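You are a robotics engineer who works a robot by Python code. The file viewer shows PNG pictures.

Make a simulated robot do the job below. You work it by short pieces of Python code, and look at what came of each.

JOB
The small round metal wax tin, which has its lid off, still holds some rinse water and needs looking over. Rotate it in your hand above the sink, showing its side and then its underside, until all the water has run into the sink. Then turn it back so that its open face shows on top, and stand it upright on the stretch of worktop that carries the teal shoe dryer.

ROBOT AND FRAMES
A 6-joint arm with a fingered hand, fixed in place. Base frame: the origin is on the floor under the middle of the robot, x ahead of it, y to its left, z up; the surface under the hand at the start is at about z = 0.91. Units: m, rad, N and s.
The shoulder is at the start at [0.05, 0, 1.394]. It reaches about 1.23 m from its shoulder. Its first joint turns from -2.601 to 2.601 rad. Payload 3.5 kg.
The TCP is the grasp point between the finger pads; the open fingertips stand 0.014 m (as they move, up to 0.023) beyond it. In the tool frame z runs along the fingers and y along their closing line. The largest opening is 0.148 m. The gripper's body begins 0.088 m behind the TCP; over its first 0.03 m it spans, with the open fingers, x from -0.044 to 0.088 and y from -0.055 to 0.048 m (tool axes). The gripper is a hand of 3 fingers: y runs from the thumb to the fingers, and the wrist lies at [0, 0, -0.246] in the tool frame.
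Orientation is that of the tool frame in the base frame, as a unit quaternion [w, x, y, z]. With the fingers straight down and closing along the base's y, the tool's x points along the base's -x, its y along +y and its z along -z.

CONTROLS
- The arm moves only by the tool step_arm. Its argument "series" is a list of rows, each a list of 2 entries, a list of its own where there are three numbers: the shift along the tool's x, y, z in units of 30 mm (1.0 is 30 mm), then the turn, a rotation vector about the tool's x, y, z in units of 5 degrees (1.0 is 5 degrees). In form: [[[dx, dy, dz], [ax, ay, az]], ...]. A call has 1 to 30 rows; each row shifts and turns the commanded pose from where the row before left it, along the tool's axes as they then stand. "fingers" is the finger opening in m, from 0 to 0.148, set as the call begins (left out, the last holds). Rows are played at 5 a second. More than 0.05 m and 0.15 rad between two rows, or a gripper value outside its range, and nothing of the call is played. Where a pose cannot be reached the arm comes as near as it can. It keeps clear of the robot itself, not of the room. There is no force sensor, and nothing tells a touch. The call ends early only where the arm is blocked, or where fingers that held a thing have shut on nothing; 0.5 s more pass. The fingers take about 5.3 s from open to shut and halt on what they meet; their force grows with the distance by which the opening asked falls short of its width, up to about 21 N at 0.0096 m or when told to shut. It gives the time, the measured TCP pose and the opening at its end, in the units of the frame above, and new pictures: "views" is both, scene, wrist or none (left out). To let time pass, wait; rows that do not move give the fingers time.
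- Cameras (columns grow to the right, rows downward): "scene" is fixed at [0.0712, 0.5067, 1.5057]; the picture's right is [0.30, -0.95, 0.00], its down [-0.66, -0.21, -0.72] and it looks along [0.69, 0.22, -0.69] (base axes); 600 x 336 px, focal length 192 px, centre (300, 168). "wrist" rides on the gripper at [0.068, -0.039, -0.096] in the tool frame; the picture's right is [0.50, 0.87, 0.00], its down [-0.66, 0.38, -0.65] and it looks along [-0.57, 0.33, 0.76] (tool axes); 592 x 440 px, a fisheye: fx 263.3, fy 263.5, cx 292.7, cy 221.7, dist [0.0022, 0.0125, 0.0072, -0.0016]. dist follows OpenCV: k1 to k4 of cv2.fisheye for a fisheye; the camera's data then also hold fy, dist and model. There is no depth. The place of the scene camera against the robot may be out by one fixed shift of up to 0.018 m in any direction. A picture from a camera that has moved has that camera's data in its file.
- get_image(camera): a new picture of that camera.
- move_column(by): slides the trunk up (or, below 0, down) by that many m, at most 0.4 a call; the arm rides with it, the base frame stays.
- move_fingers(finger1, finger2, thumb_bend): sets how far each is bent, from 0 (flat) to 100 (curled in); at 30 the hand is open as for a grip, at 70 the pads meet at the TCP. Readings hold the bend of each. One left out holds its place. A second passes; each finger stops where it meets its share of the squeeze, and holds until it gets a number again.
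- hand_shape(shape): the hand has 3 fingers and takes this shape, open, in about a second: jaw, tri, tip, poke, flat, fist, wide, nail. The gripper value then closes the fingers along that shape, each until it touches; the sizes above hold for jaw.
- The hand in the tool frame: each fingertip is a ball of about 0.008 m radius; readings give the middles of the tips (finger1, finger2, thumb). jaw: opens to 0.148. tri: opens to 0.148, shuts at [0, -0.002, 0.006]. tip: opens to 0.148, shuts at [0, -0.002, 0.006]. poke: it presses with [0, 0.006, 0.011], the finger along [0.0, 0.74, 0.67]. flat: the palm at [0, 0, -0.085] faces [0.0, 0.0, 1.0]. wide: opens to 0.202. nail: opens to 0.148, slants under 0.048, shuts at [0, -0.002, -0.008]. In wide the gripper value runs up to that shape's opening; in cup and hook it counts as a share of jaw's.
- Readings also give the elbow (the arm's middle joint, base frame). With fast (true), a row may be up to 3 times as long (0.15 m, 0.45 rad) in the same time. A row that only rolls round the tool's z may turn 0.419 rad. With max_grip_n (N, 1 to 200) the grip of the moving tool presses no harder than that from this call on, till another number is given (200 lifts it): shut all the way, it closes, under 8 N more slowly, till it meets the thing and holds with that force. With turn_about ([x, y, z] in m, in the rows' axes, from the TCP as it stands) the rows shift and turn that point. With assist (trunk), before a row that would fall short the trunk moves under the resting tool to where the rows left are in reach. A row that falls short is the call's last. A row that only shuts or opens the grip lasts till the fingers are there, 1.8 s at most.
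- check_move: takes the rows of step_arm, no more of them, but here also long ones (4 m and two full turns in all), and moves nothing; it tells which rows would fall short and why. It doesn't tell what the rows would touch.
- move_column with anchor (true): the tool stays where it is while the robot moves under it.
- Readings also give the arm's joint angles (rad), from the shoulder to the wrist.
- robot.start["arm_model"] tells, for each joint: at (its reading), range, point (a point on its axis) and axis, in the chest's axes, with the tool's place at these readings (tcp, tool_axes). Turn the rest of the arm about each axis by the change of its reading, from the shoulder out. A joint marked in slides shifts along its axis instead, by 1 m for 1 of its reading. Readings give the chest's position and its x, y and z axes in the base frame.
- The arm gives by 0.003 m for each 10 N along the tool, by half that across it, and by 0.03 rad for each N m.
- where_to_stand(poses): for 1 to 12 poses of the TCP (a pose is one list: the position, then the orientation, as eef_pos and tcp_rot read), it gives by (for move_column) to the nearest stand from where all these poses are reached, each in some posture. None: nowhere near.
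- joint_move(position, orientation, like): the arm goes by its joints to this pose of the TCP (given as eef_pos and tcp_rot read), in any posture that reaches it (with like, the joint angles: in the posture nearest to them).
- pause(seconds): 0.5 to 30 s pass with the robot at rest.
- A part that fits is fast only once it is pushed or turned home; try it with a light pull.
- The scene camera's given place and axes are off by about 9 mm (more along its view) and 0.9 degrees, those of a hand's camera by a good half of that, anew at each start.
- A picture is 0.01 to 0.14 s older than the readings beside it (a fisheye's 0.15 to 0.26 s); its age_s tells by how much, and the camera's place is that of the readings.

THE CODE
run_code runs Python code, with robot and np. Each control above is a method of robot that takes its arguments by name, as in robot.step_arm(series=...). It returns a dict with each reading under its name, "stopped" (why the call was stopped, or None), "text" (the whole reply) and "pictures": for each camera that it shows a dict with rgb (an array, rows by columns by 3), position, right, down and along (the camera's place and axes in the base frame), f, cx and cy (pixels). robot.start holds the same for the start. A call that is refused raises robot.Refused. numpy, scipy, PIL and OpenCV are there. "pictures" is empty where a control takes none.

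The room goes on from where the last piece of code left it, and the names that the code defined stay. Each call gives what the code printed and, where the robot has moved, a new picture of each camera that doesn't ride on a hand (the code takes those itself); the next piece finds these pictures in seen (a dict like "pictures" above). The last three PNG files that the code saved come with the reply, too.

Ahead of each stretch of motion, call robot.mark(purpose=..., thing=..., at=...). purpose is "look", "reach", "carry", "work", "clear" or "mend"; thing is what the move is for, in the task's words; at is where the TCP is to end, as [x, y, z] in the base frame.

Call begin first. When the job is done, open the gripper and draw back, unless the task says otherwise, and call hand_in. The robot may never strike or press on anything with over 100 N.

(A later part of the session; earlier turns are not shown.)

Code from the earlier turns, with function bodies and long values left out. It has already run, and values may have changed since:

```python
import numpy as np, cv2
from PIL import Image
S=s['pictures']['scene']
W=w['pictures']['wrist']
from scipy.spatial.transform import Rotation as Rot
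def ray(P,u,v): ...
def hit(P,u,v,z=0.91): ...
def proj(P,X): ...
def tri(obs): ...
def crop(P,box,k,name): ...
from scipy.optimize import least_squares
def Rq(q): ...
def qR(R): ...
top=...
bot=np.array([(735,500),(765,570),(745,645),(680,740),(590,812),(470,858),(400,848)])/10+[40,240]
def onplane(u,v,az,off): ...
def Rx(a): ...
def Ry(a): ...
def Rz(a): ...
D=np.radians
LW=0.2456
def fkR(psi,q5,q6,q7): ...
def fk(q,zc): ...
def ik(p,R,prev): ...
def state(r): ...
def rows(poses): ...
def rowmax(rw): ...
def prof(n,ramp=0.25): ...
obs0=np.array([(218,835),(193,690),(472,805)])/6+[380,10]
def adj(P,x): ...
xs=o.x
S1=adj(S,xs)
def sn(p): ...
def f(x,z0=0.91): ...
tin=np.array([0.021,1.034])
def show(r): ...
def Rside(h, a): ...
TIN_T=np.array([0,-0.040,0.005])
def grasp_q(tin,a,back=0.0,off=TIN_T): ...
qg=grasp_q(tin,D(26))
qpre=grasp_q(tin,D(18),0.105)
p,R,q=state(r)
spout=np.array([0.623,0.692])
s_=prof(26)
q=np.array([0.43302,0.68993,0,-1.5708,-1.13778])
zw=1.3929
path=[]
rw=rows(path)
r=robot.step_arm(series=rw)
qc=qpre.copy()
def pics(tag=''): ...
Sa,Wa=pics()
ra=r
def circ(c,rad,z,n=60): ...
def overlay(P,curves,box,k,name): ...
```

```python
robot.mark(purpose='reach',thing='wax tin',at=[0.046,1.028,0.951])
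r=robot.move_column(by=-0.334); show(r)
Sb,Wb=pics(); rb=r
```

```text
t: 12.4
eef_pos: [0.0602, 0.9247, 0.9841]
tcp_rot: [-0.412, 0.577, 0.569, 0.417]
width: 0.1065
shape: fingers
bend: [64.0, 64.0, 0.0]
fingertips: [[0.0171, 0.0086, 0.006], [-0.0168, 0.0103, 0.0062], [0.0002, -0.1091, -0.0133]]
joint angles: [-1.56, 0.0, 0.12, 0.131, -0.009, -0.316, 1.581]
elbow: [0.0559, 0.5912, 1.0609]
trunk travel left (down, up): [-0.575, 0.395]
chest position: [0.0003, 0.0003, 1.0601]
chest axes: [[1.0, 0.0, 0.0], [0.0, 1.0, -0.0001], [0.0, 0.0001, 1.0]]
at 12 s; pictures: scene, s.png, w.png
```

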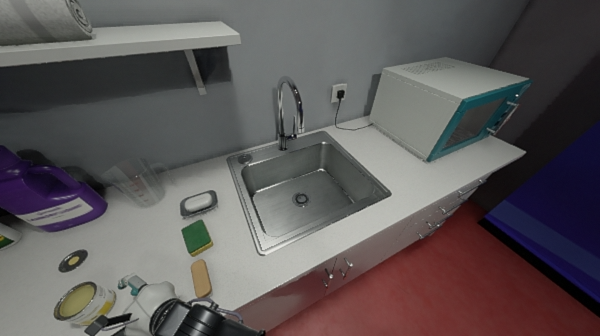

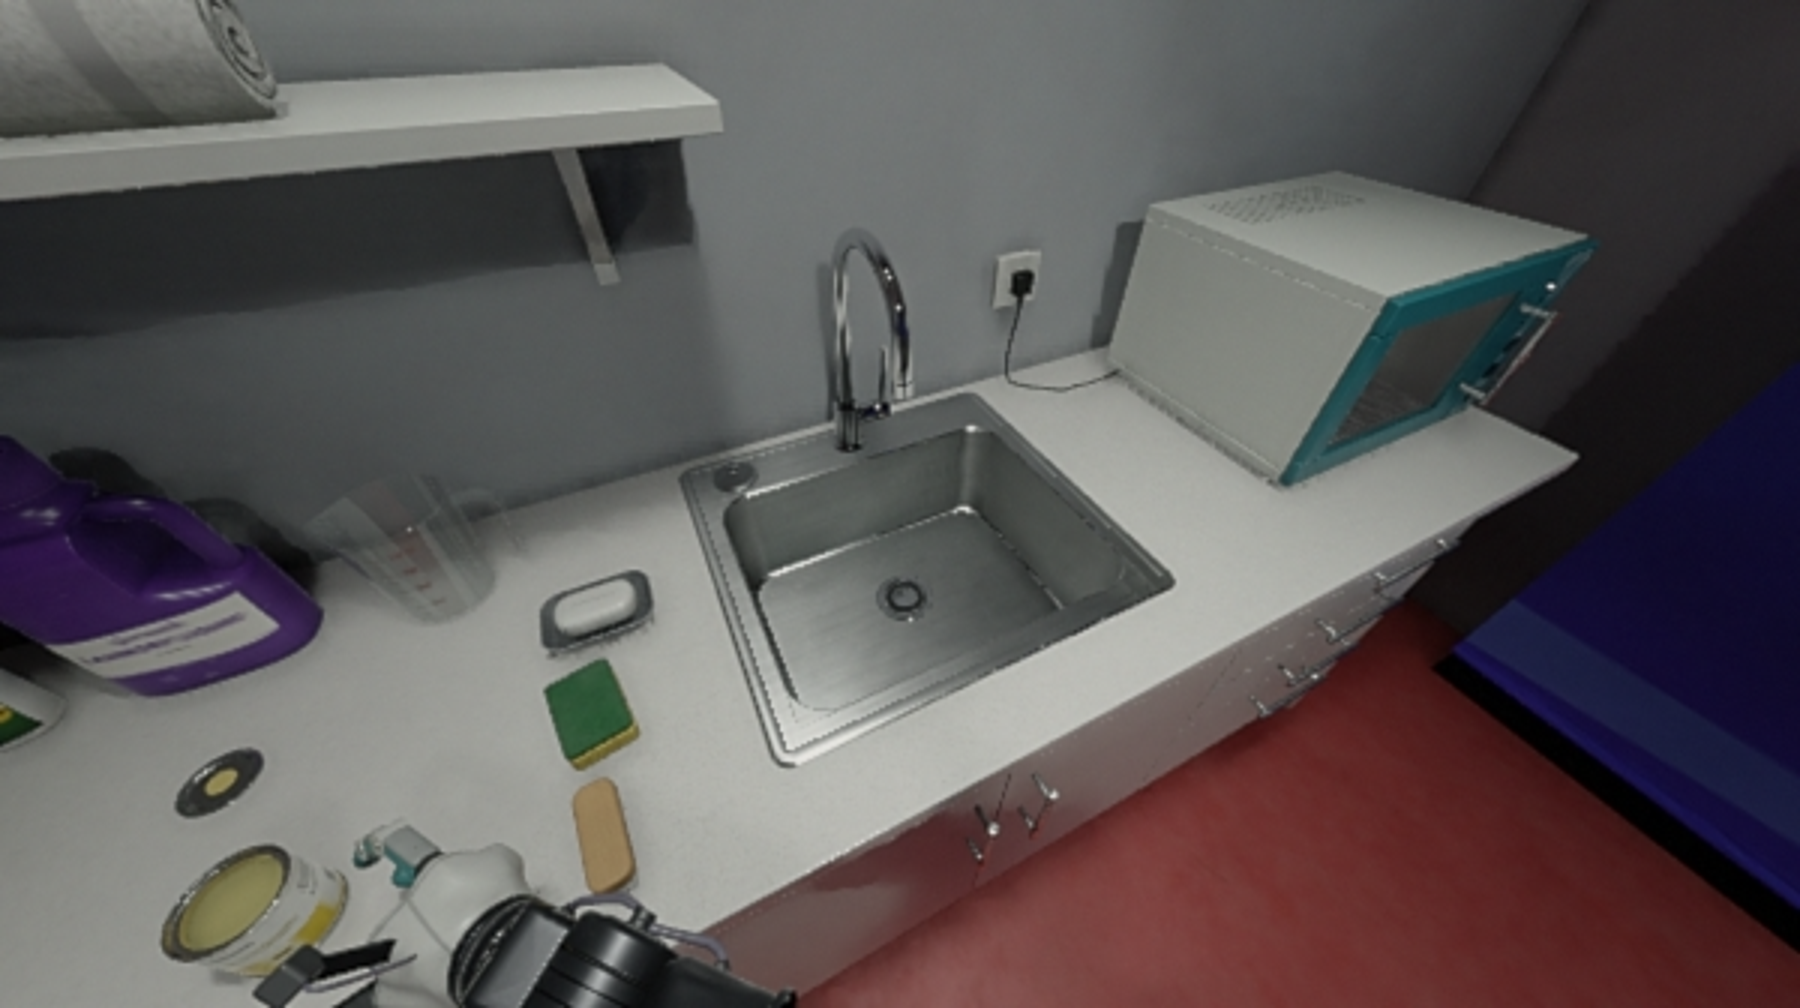

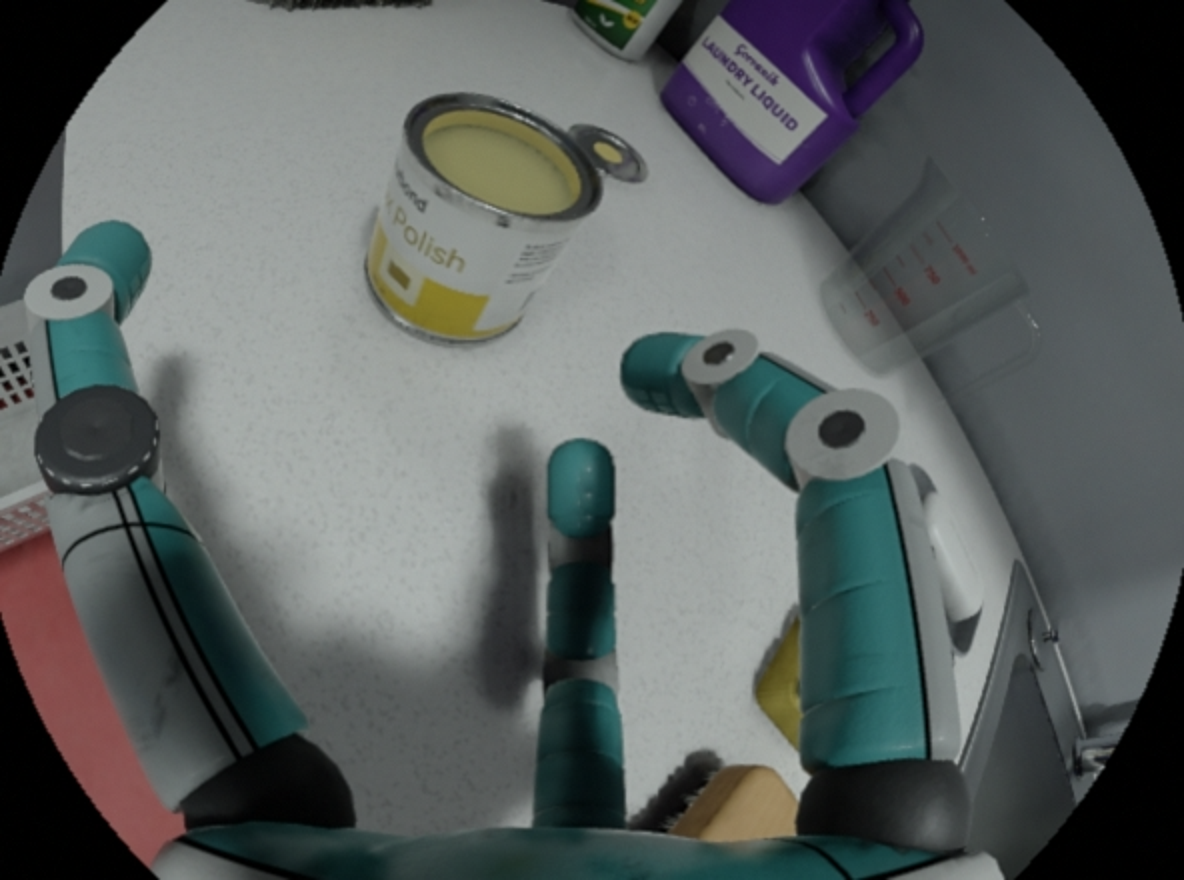

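```python
crop(Wb,(170,35,315,180),8,'c.png')
crop(Wb,(260,150,380,280),8,'c2.png')
crop(Wb,(0,95,100,180),8,'c3.png')
pb,Rb,_=state(rb)
tb=pb+np.array(rb['fingertips'])@Rb.T
print(proj(Wb,tb)*2)
print(Rb.T@(Wb['position']-pb))
```

```text
[[658.0682 379.875 ]
 [591.1451 472.6105]
 [135.0523 270.2071]]
[ 0.0677 -0.0405 -0.0964]
at 12 s; pictures: c.png, c2.png, c3.png
```

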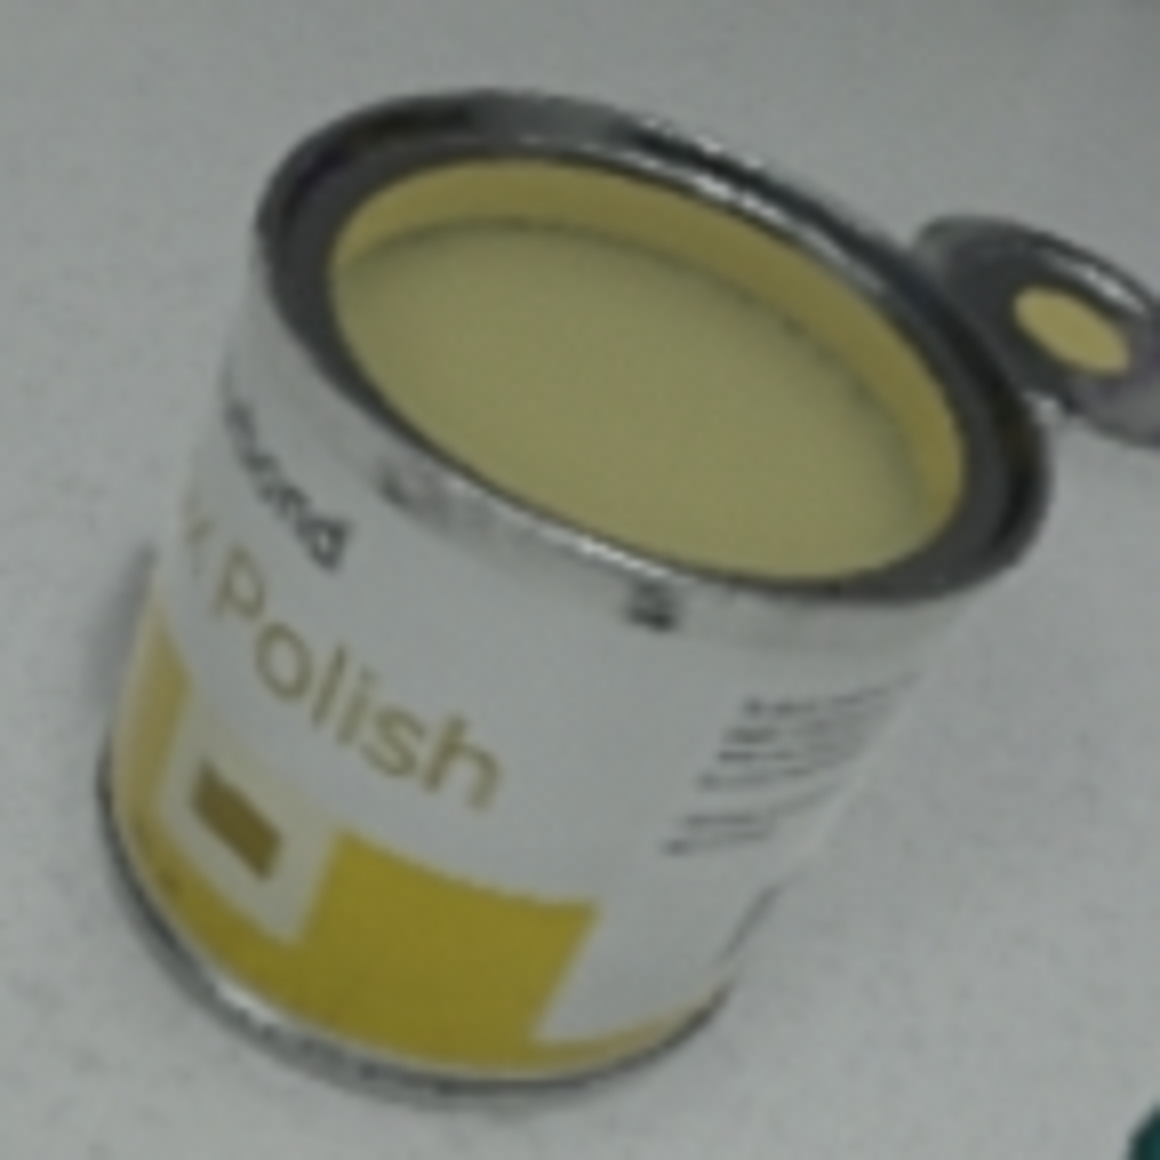

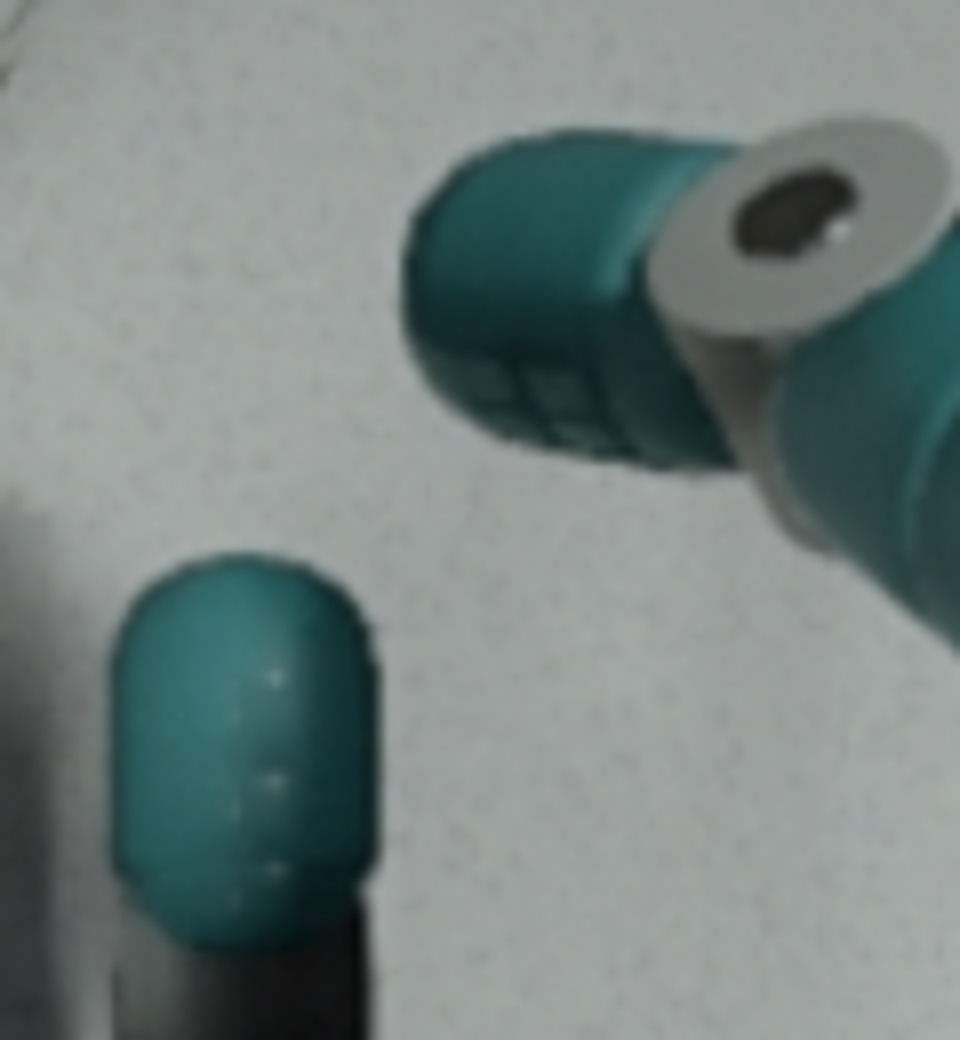

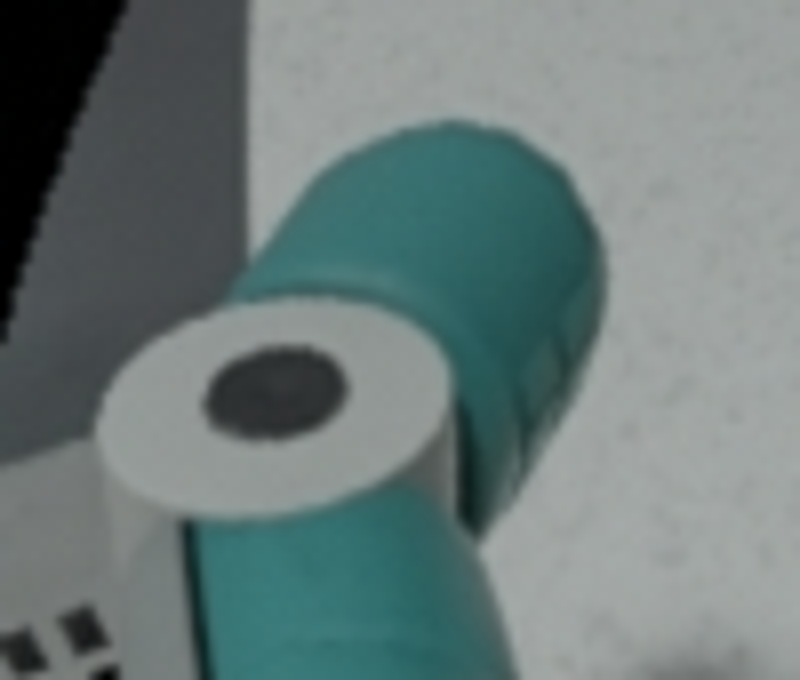

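```python
az=D(-30); al=np.array([-0.6536*np.cos(az),-0.6536*np.sin(az),0.7568]); al/=np.linalg.norm(al); ri=np.array([0.5,np.sqrt(3)/2,0]); do=np.cross(al,ri)
Wn=dict(W); Wn.update(position=np.array([0.068,-0.0392,-0.096]),right=ri,down=do,along=al); print(do)
def tp(r_,z,a): return [r_*np.cos(D(a)),r_*np.sin(D(a)),z]
T=np.array([tp(.0195,.006,30),tp(.0195,.006,150),tp(.1091,-.0133,-90),tp(.0818,.006,30),tp(.0818,.006,150),tp(.0818,.006,-90)])
O=np.array([(330.4,186.3),(290.75,235.75),(56.5,131.2),(453,132.5),(291,301),(129.5,132.5)])
print(proj(Wn,T)-O)
o=least_squares(lambda x:np.r_[(proj(adj(Wn,x),T)-O).ravel()/1.0,x[:3]/0.003,x[3:]/D(0.4)],np.zeros(6)); xw=o.x; print(xw[:3],np.degrees(xw[3:]),o.fun[:12])
def wcam(P,p,R,x=None):
    C=adj(Wn,xw if x is None else x); Q=dict(P); Q['position']=p+R@C['position']
    for k in('right','down','along'): Q[k]=R@C[k]
    return Q
def best(r):
    p,R,q=state(r); p2,R2=fk(q,r['chest position'][2]); return (p+p2)/2,Rot.from_matrix([R,R2]).mean().as_matrix()
print(state(rb)[0],fk(state(rb)[2],1.0601)[0])
topa=np.array([(430,143),(570,185),(680,285),(728,440),(685,600),(580,685),(450,708),(310,675),(195,580),(140,420),(175,280),(280,182)])/14+[150,210]
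bota=np.array([(122,600),(150,720),(240,820),(380,866),(500,842),(595,770)])/14+[150,210]
topb=np.array([(253,235),(285,160),(370,108),(490,87),(640,108),(780,165),(900,240),(1010,360),(1052,470),(1030,545)])/8+[170,35]
botb=np.array([(97,790),(120,890),(200,1000),(320,1075),(480,1110),(600,1092),(690,1045)])/8+[170,35]
def cerr(P,uv,c,rad,z):
    C=proj(P,circ(c,rad,z,721)); out=[]
    for u,v in uv:
        d=np.hypot(C[:,0]-u,C[:,1]-v); i=min(d.argmin(),719); t=C[i+1]-C[i]; t/=np.linalg.norm(t); out.append(t[0]*(v-C[i,1])-t[1]*(u-C[i,0]))
    return out
for xx in (np.zeros(6),xw):
    A=wcam(Wa,*best(ra),xx);B=wcam(Wb,*best(rb),xx)
    f=lambda x:np.r_[cerr(A,topa,x,x[2],x[4]),cerr(A,bota,x,x[2],x[3]),cerr(B,topb,x,x[2],x[4]),cerr(B,botb,x,x[2],x[3])]
    o=least_squares(f,[0.01,1.03,.038,.91,.978],x_scale=0.01,diff_step=1e-4);print(o.x,o.fun.std())
    print('lid',tri([(A,457/2,382/2),(B,170+1072/8,35+332/8)]))
xt=o.x
overlay(B,[circ(xt,xt[2],xt[3]),circ(xt,xt[2],xt[4]),circ(xt,xt[2]-.0065,xt[4]-0.009)],(170,35,315,180),8,'c.png')
```

```text
[-0.6554  0.3784 -0.6536]
[[-1.7956  4.1429]
 [ 1.8535 -0.0868]
 [ 8.5336  3.8901]
 [-4.6856  5.1168]
 [ 1.6272 -2.4099]
 [ 7.404   5.1417]]
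[-0.0034  0.0024  0.0033] [0.0177 0.1923 0.0106] [-1.4186  1.3043  0.841  -0.694  -0.7116 -0.8549  0.0354  0.1077  0.8872
 -0.8327  0.572   0.6554]
[0.0602 0.9247 0.9841] [0.0607 0.9244 0.9838]
[0.0124 1.0305 0.0385 0.9046 0.9794] 2.0413061826057977
lid (array([0.0665, 1.2102, 0.9125]), [np.float64(0.004336770155931717), np.float64(0.0043367701559317105)])
[0.0147 1.0344 0.0388 0.8995 0.975 ] 2.0605394247598636
lid (array([0.069 , 1.2144, 0.9086]), [np.float64(0.004453924119295678), np.float64(0.004453924119295672)])
at 12 s; pictures: c.png
```

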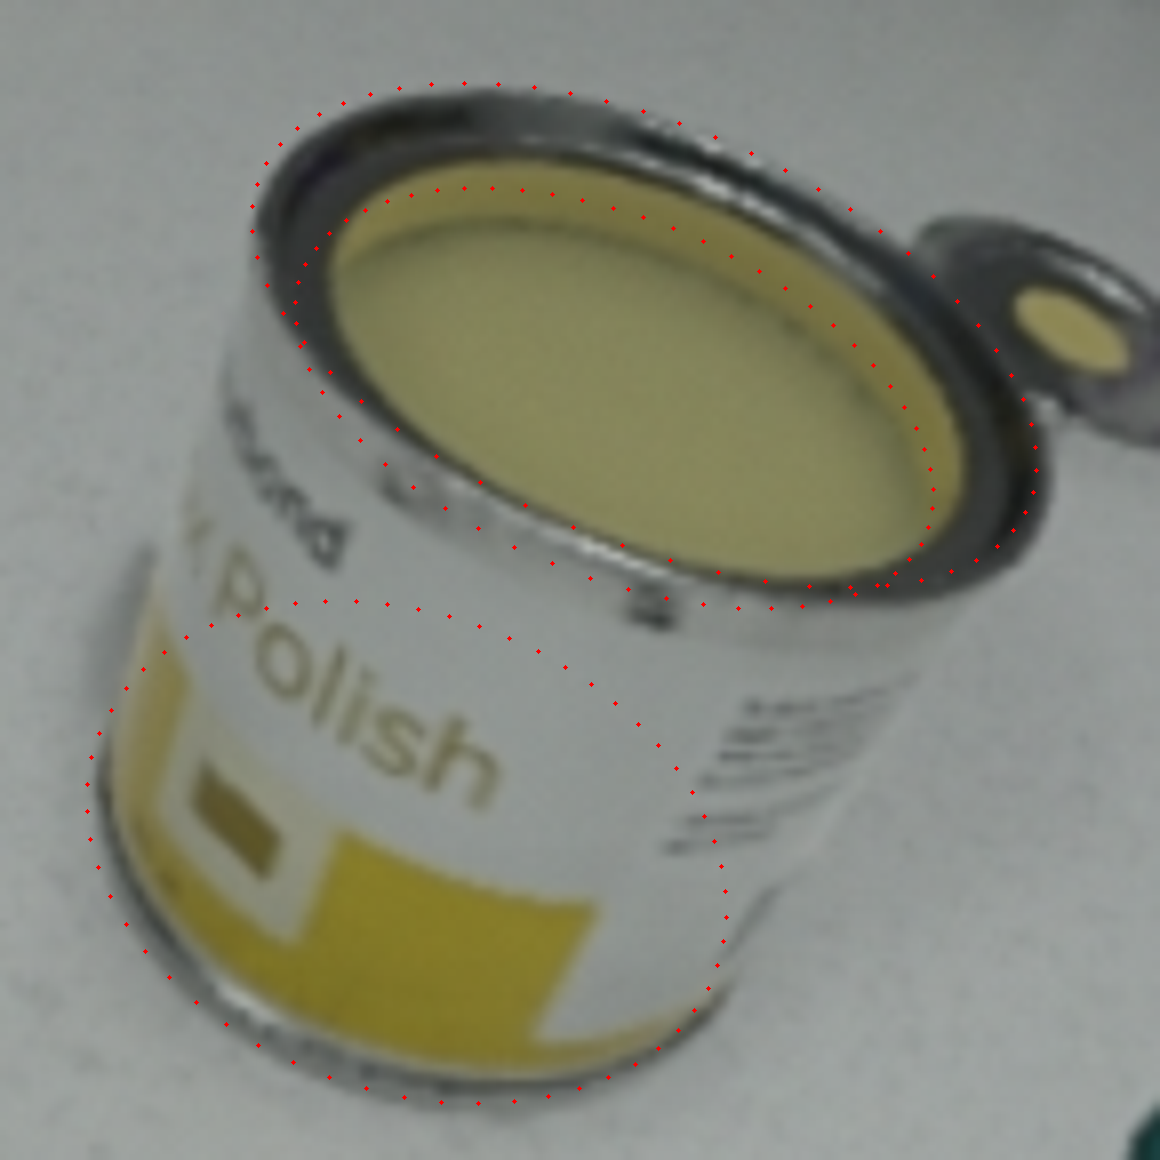

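```python
def mosaic(items,name,k=8,h=32):
    ims=[]
    for P,u,v in items:
        box=(int(u)-h,int(v)-h,int(u)+h,int(v)+h)
        im=np.array(Image.fromarray(P['rgb']).crop(box).resize((2*h*k,2*h*k),Image.BICUBIC))
        cv2.circle(im,(int((u-box[0])*k),int((v-box[1])*k)),3,(255,0,0),-1); ims.append(im)
    while len(ims)%3: ims.append(ims[0]*0)
    Image.fromarray(np.vstack([np.hstack(ims[i:i+3]) for i in range(0,len(ims),3)])).save(name)
mosaic([(Wa,609/2,333/2),(Wb,828/2,116/2),(S,238/3,592/3),(Wa,585/2,362/2),(Wb,782/2,163/2),(S,279/3,627/3),(Wa,788/2,625/2),(Wb,1018/2,560/2),(S,680/3,472/3),(Wa,457/2,382/2),(Wb,304,76.5),(S,73.7,260.8)],'c.png',k=10,h=16)
crop(Sb,(75,260,175,336),12,'c2.png')
```

```text
at 12 s; pictures: c.png, c2.png
```

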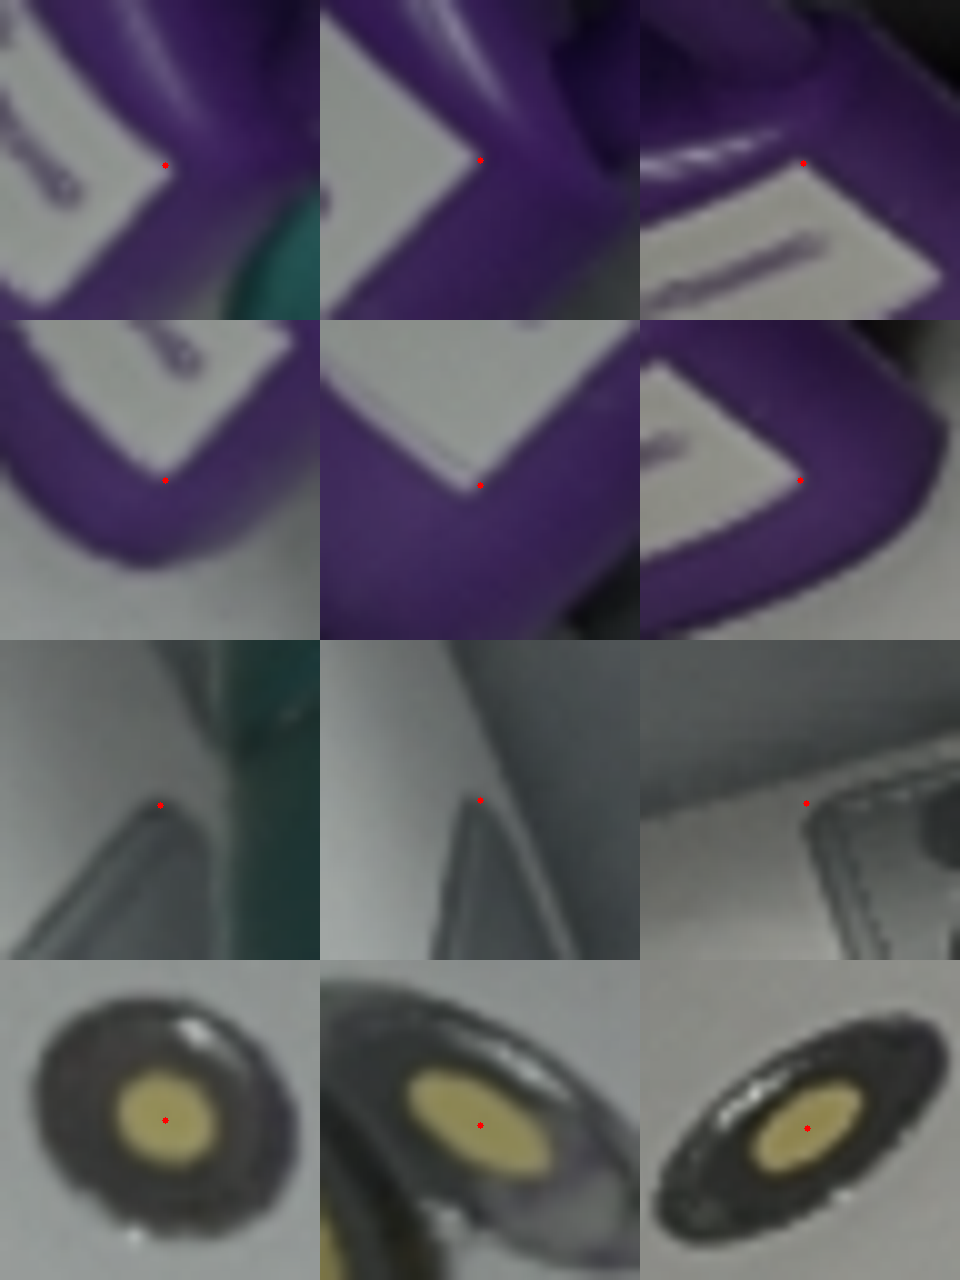

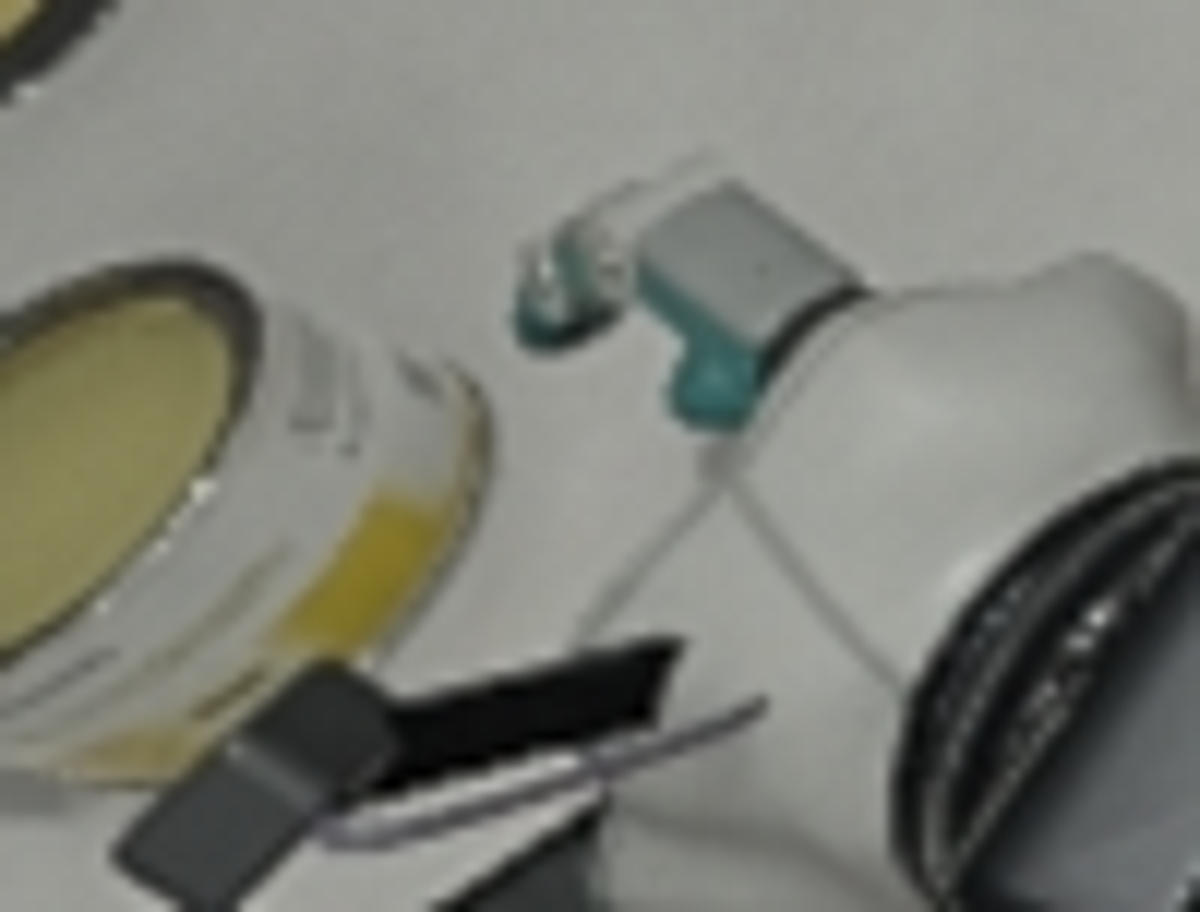

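```python
feats=[[('a',305.6,167.2),('b',414.3,58),('s',79.3,197.1)],
       [('a',292.4,181.3),('b',390,82.6),('s',93.6,208.8)],
       [('a',394,311.8),('b',508.6,279.3),('s',227.2,158.2)],
       [('a',228.6,190.8),('b',304,76.3),('s',73.8,260.7)],
       [('0',339,74),('s',1178/3,582/3)],[('0',368.5,299),('s',324,130.3)],[('0',345.5,379),('s',1021/3,94)],[('0',554,290),('s',301,397/3)]]
wts=[.5,.5,1,.4,1.5,1.5,1.5,1.5]
obsb=np.array([(553,312),(710,390)])/12+[75,260]
poses={'0':best(robot.start),'a':best(ra),'b':best(rb)}
def unpack(x):
    cams={'s':adj(S,x[0:6])}; PP={}
    for i,k in enumerate('0ab'):
        d=x[12+6*i:18+6*i]; p,R=poses[k]; PP[k]=(p+d[:3],Rot.from_rotvec(d[3:]).as_matrix()@R); cams[k]=wcam(W,*PP[k],x[6:12])
    return cams,PP
def f(x):
    c,PP=unpack(x); t=x[30:35]; res=[x[:3]/.012,x[3:6]/D(.6),x[6:9]/.003,x[9:12]/D(.4)]
    for i in range(3): res+=[x[12+6*i:15+6*i]/.0007,x[15+6*i:18+6*i]/D(.15)]
    res+=[(proj(adj(Wn,x[6:12]),T)-O).ravel()/1.5,(proj(c['s'],PP['0'][0]+T[3:]@PP['0'][1].T)-obs0).ravel()/.7,(proj(c['s'],PP['b'][0]+T[:2]@PP['b'][1].T)-obsb).ravel()/.7]
    for j,F in enumerate(feats):
        X=x[35+3*j:38+3*j]
        for k,u,v in F: res.append((proj(c[k],X)[0]-[u,v])/wts[j])
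    for k,tp_,bt in(('a',topa,bota),('b',topb,botb),('s',top,bot)):
        res+=[np.array(cerr(c[k],tp_,t,t[2],t[4]))/1.0,np.array(cerr(c[k],bt,t,t[2],t[3]))/1.0]
    return np.concatenate(res)
x0=np.r_[xs,xw,np.zeros(18),xt]; c,_=unpack(x0)
x0=np.r_[x0,np.concatenate([tri([(c[k],u,v) for k,u,v in F])[0] for F in feats])]
o=least_squares(f,x0,x_scale=0.01); X=o.x
sd=np.sqrt(np.diag(np.linalg.inv(o.jac.T@o.jac)))
print('scene',X[:3],np.degrees(X[3:6]),'wrist',X[6:9],np.degrees(X[9:12]));print(X[12:30].reshape(3,6));print('tin',X[30:35],sd[30:35]);print(X[35:].reshape(-1,3));print(o.fun.std(),np.abs(o.fun).max())
print(o.fun.round(1))
cams,PP=unpack(X); xt=X[30:35]; xw=X[6:12]; xs=X[:6]; S1=cams['s']
overlay(cams['b'],[circ(xt,xt[2],xt[3]),circ(xt,xt[2],xt[4]),circ(xt,xt[2]-.0065,xt[4]-0.011)],(170,35,315,180),8,'c.png')
```

```text
scene [ 0.0034  0.0066 -0.0134] [ 0.0034 -0.0787  0.8612] wrist [-0.0028  0.0011  0.0039] [-0.3674 -0.3135 -0.5008]
[[-0.     -0.0001  0.     -0.0005  0.0002  0.0001]
 [ 0.001  -0.0005 -0.     -0.0019 -0.0055 -0.0004]
 [-0.001   0.0006  0.     -0.      0.002   0.0004]]
tin [0.016  1.0269 0.0375 0.9067 0.9777] [0.0009 0.0018 0.0004 0.0021 0.0014]
[[0.2059 1.2789 1.0155]
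 [0.2052 1.277  0.9552]
 [0.6012 1.0462 0.9166]
 [0.0727 1.2083 0.9092]
 [0.6266 0.3254 0.914 ]
 [0.9746 0.676  0.9167]
 [1.0282 0.6223 1.1019]
 [0.6235 0.6935 1.1202]]
0.5910255835429856 2.0937925920094504
[ 0.3  0.6 -1.1  0.  -0.1  1.4 -0.9  0.4  1.3 -0.9 -0.8 -1.3 -0.1 -0.1
  0.1 -0.2  0.1  0.   1.4 -0.7 -0.  -0.7 -2.1 -0.2 -1.4  0.8  0.  -0.
  0.7  0.1 -0.9  1.1  0.3 -0.8 -0.8 -1.1  0.2  1.2 -0.1 -1.4  0.4 -0.1
  0.3  0.6  0.4  0.4 -0.8 -0.5  1.6  0.5 -0.2 -0.5  0.1 -0.2  0.2  0.4
 -0.3  0.4 -0.  -0.1  0.  -0.2  0.3  0.1  0.4 -0.  -0.3  0.5 -0.9 -0.1
 -0.2 -0.1 -0.2 -0.5  0.8 -0.3 -0.  -0.1 -0.2 -0.3  0.  -0.1 -0.  -0.3
  0.  -0.   0.  -0.1 -0.  -0.4 -0.  -0.8  0.2 -0.3 -0.5 -0.9 -0.7 -0.9
 -1.2 -0.8 -0.2  0.3  0.4  0.1  0.   0.2  0.1 -0.1 -0.3 -0.1  1.1 -0.
 -0.4  0.3  0.6  0.4  0.6  0.2  0.1 -0.3 -0.3 -0.5  0.1  0.3  0.4  0.3
  0.9  0.1  0.5  0.3  0.3  0.5  0.4  0.1 -0.1 -1.1 -0.7 -0.2 -0.6 -0.7
 -0.6  0.7 -0.2 -0.3 -0.2 -0.6 -0.5  1. ]
at 12 s; pictures: c.png
```

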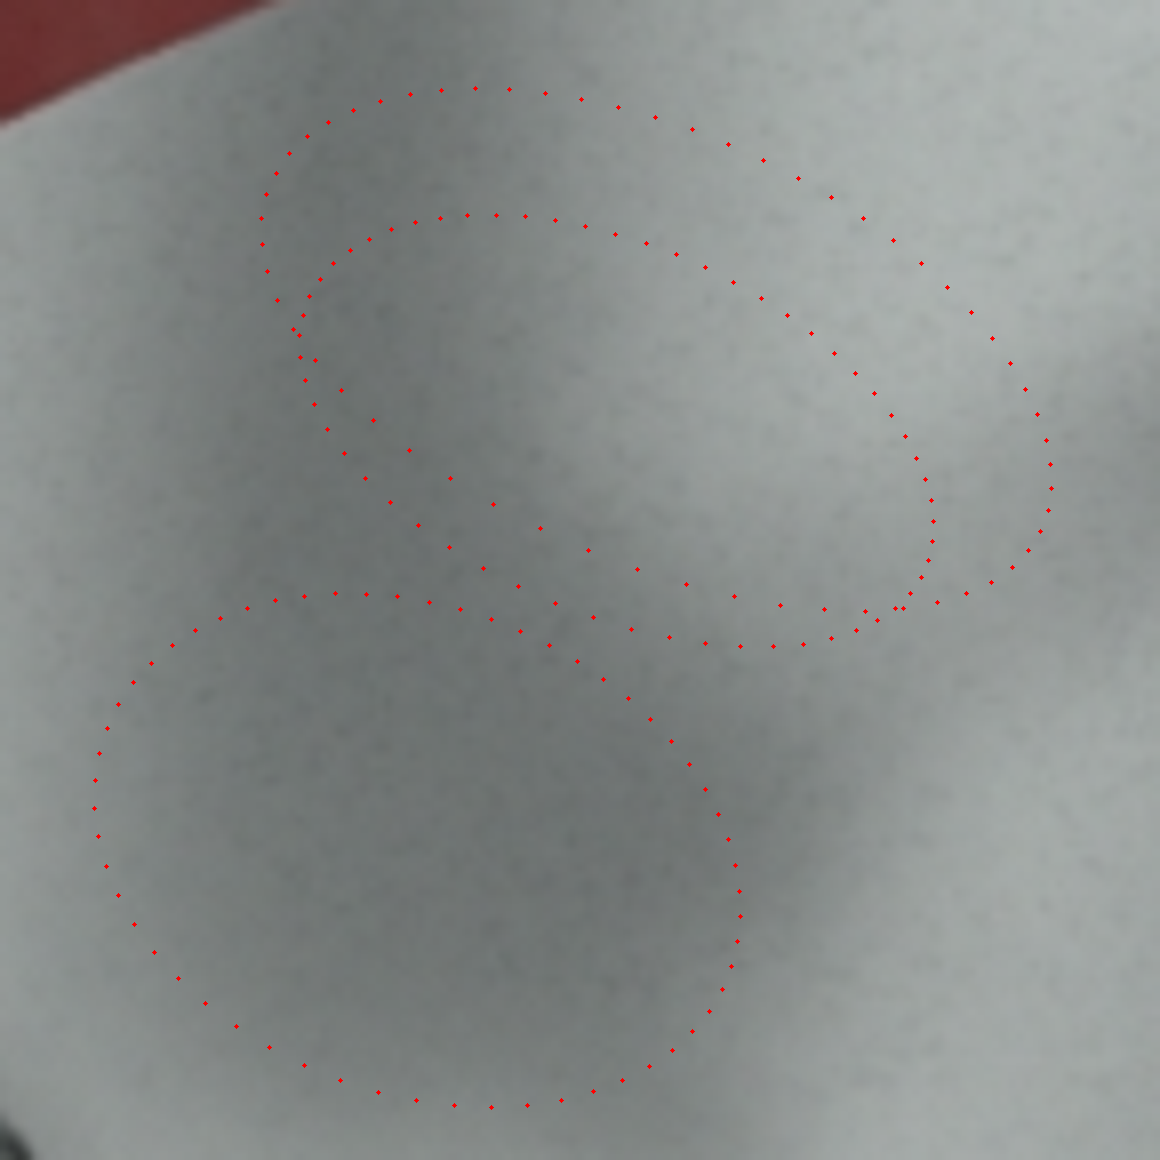

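```python
Wt=adj(Wn,xw)
for nm,az_,L in (('f1_30',D(30),[(906,265,0),(933,286,.009),(975,416,.011)]),('th30',D(-90),[(259,265,0),(228,285,.009),(188,413,.011)]),('f1_64',D(30),[(660.8,372.6,0),(719,353,.009),(842,428,.011)]),('th0',D(-90),[(113,262.4,0),(69,288,.009),(96,429,.011)])):
    J=np.array([onplane(u,v,az_,o_) for u,v,o_ in L]); print(nm,J.round(4).tolist(),np.linalg.norm(np.diff(J,axis=0),axis=1))
```

```text
f1_30 [[0.0825, 0.0075], [0.0767, -0.0158], [0.0647, -0.0481]] [0.024  0.0344]
th30 [[0.0819, 0.0057], [0.077, -0.0175], [0.065, -0.0484]] [0.0236 0.0332]
f1_64 [[0.0203, 0.0067], [0.0346, -0.0087], [0.0475, -0.0405]] [0.0211 0.0343]
th0 [[0.1078, -0.014], [0.0993, -0.035], [0.0741, -0.057]] [0.0227 0.0334]
at 12 s; pictures: none, as the robot has not moved
```

```python
tin=np.array([0.0168,1.027]); zw=1.0598; ZT=0.908
al_=D(26.3)
qg=grasp_q(tin,al_,0,np.array([0,-0.0375,0.0045])); print(qg,fk(qg,zw)[0])
robot.mark(purpose='reach',thing='wax tin',at=fk(qg,zw)[0].round(3).tolist())
path=[fk(qc+(qg-qc)*np.array([t**3,t,t,t,t]),zw) for t in prof(10,0.4)]
for P_,R_ in path: print(P_,(R_.T@(np.r_[tin,P_[2]]-P_))[1].round(4))
r=robot.step_arm(series=rows(path)); show(r); qc=qg.copy()
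Sc,Wc=pics(); rc=r
C=wcam(Wc,*best(rc))
overlay(C,[circ(tin,xt[2],xt[3]),circ(tin,xt[2],xt[4])],(60,20,400,320),4,'c.png')
```

```text
[ 1.5666  0.8026  0.     -0.459   1.5708] [0.0543 1.0228 0.951 ]
[0.0598 0.9238 0.9839] -0.0441
[0.0599 0.9266 0.983 ] -0.0441
[0.0599 0.9345 0.9803] -0.0441
[0.06   0.9462 0.9764] -0.0441
[0.0599 0.96   0.9718] -0.0438
[0.0596 0.9739 0.9672] -0.0433
[0.0588 0.9877 0.9626] -0.0424
[0.0576 1.0012 0.9581] -0.041
[0.0561 1.0126 0.9544] -0.0394
[0.0548 1.0202 0.9519] -0.038
[0.0543 1.0228 0.951 ] -0.0375
t: 14.9
eef_pos: [0.0531, 1.0233, 0.9507]
tcp_rot: [-0.374, 0.602, 0.596, 0.377]
width: 0.1065
shape: fingers
bend: [64.0, 64.0, 0.0]
fingertips: [[0.0171, 0.0086, 0.006], [-0.0168, 0.0103, 0.0062], [0.0002, -0.1091, -0.0133]]
joint angles: [-1.569, 0.0, 0.176, 0.187, -0.009, -0.452, 1.581]
elbow: [0.0482, 0.703, 1.059]
joints allow a turn about the tool's z of: [1.396, -4.538]
trunk travel left (down, up): [-0.575, 0.395]
chest position: [0.0003, 0.0001, 1.0565]
chest axes: [[1.0, 0.0, 0.0], [0.0, 1.0, -0.0002], [0.0, 0.0002, 1.0]]
at 15 s; pictures: scene, s.png, w.png, c.png
```

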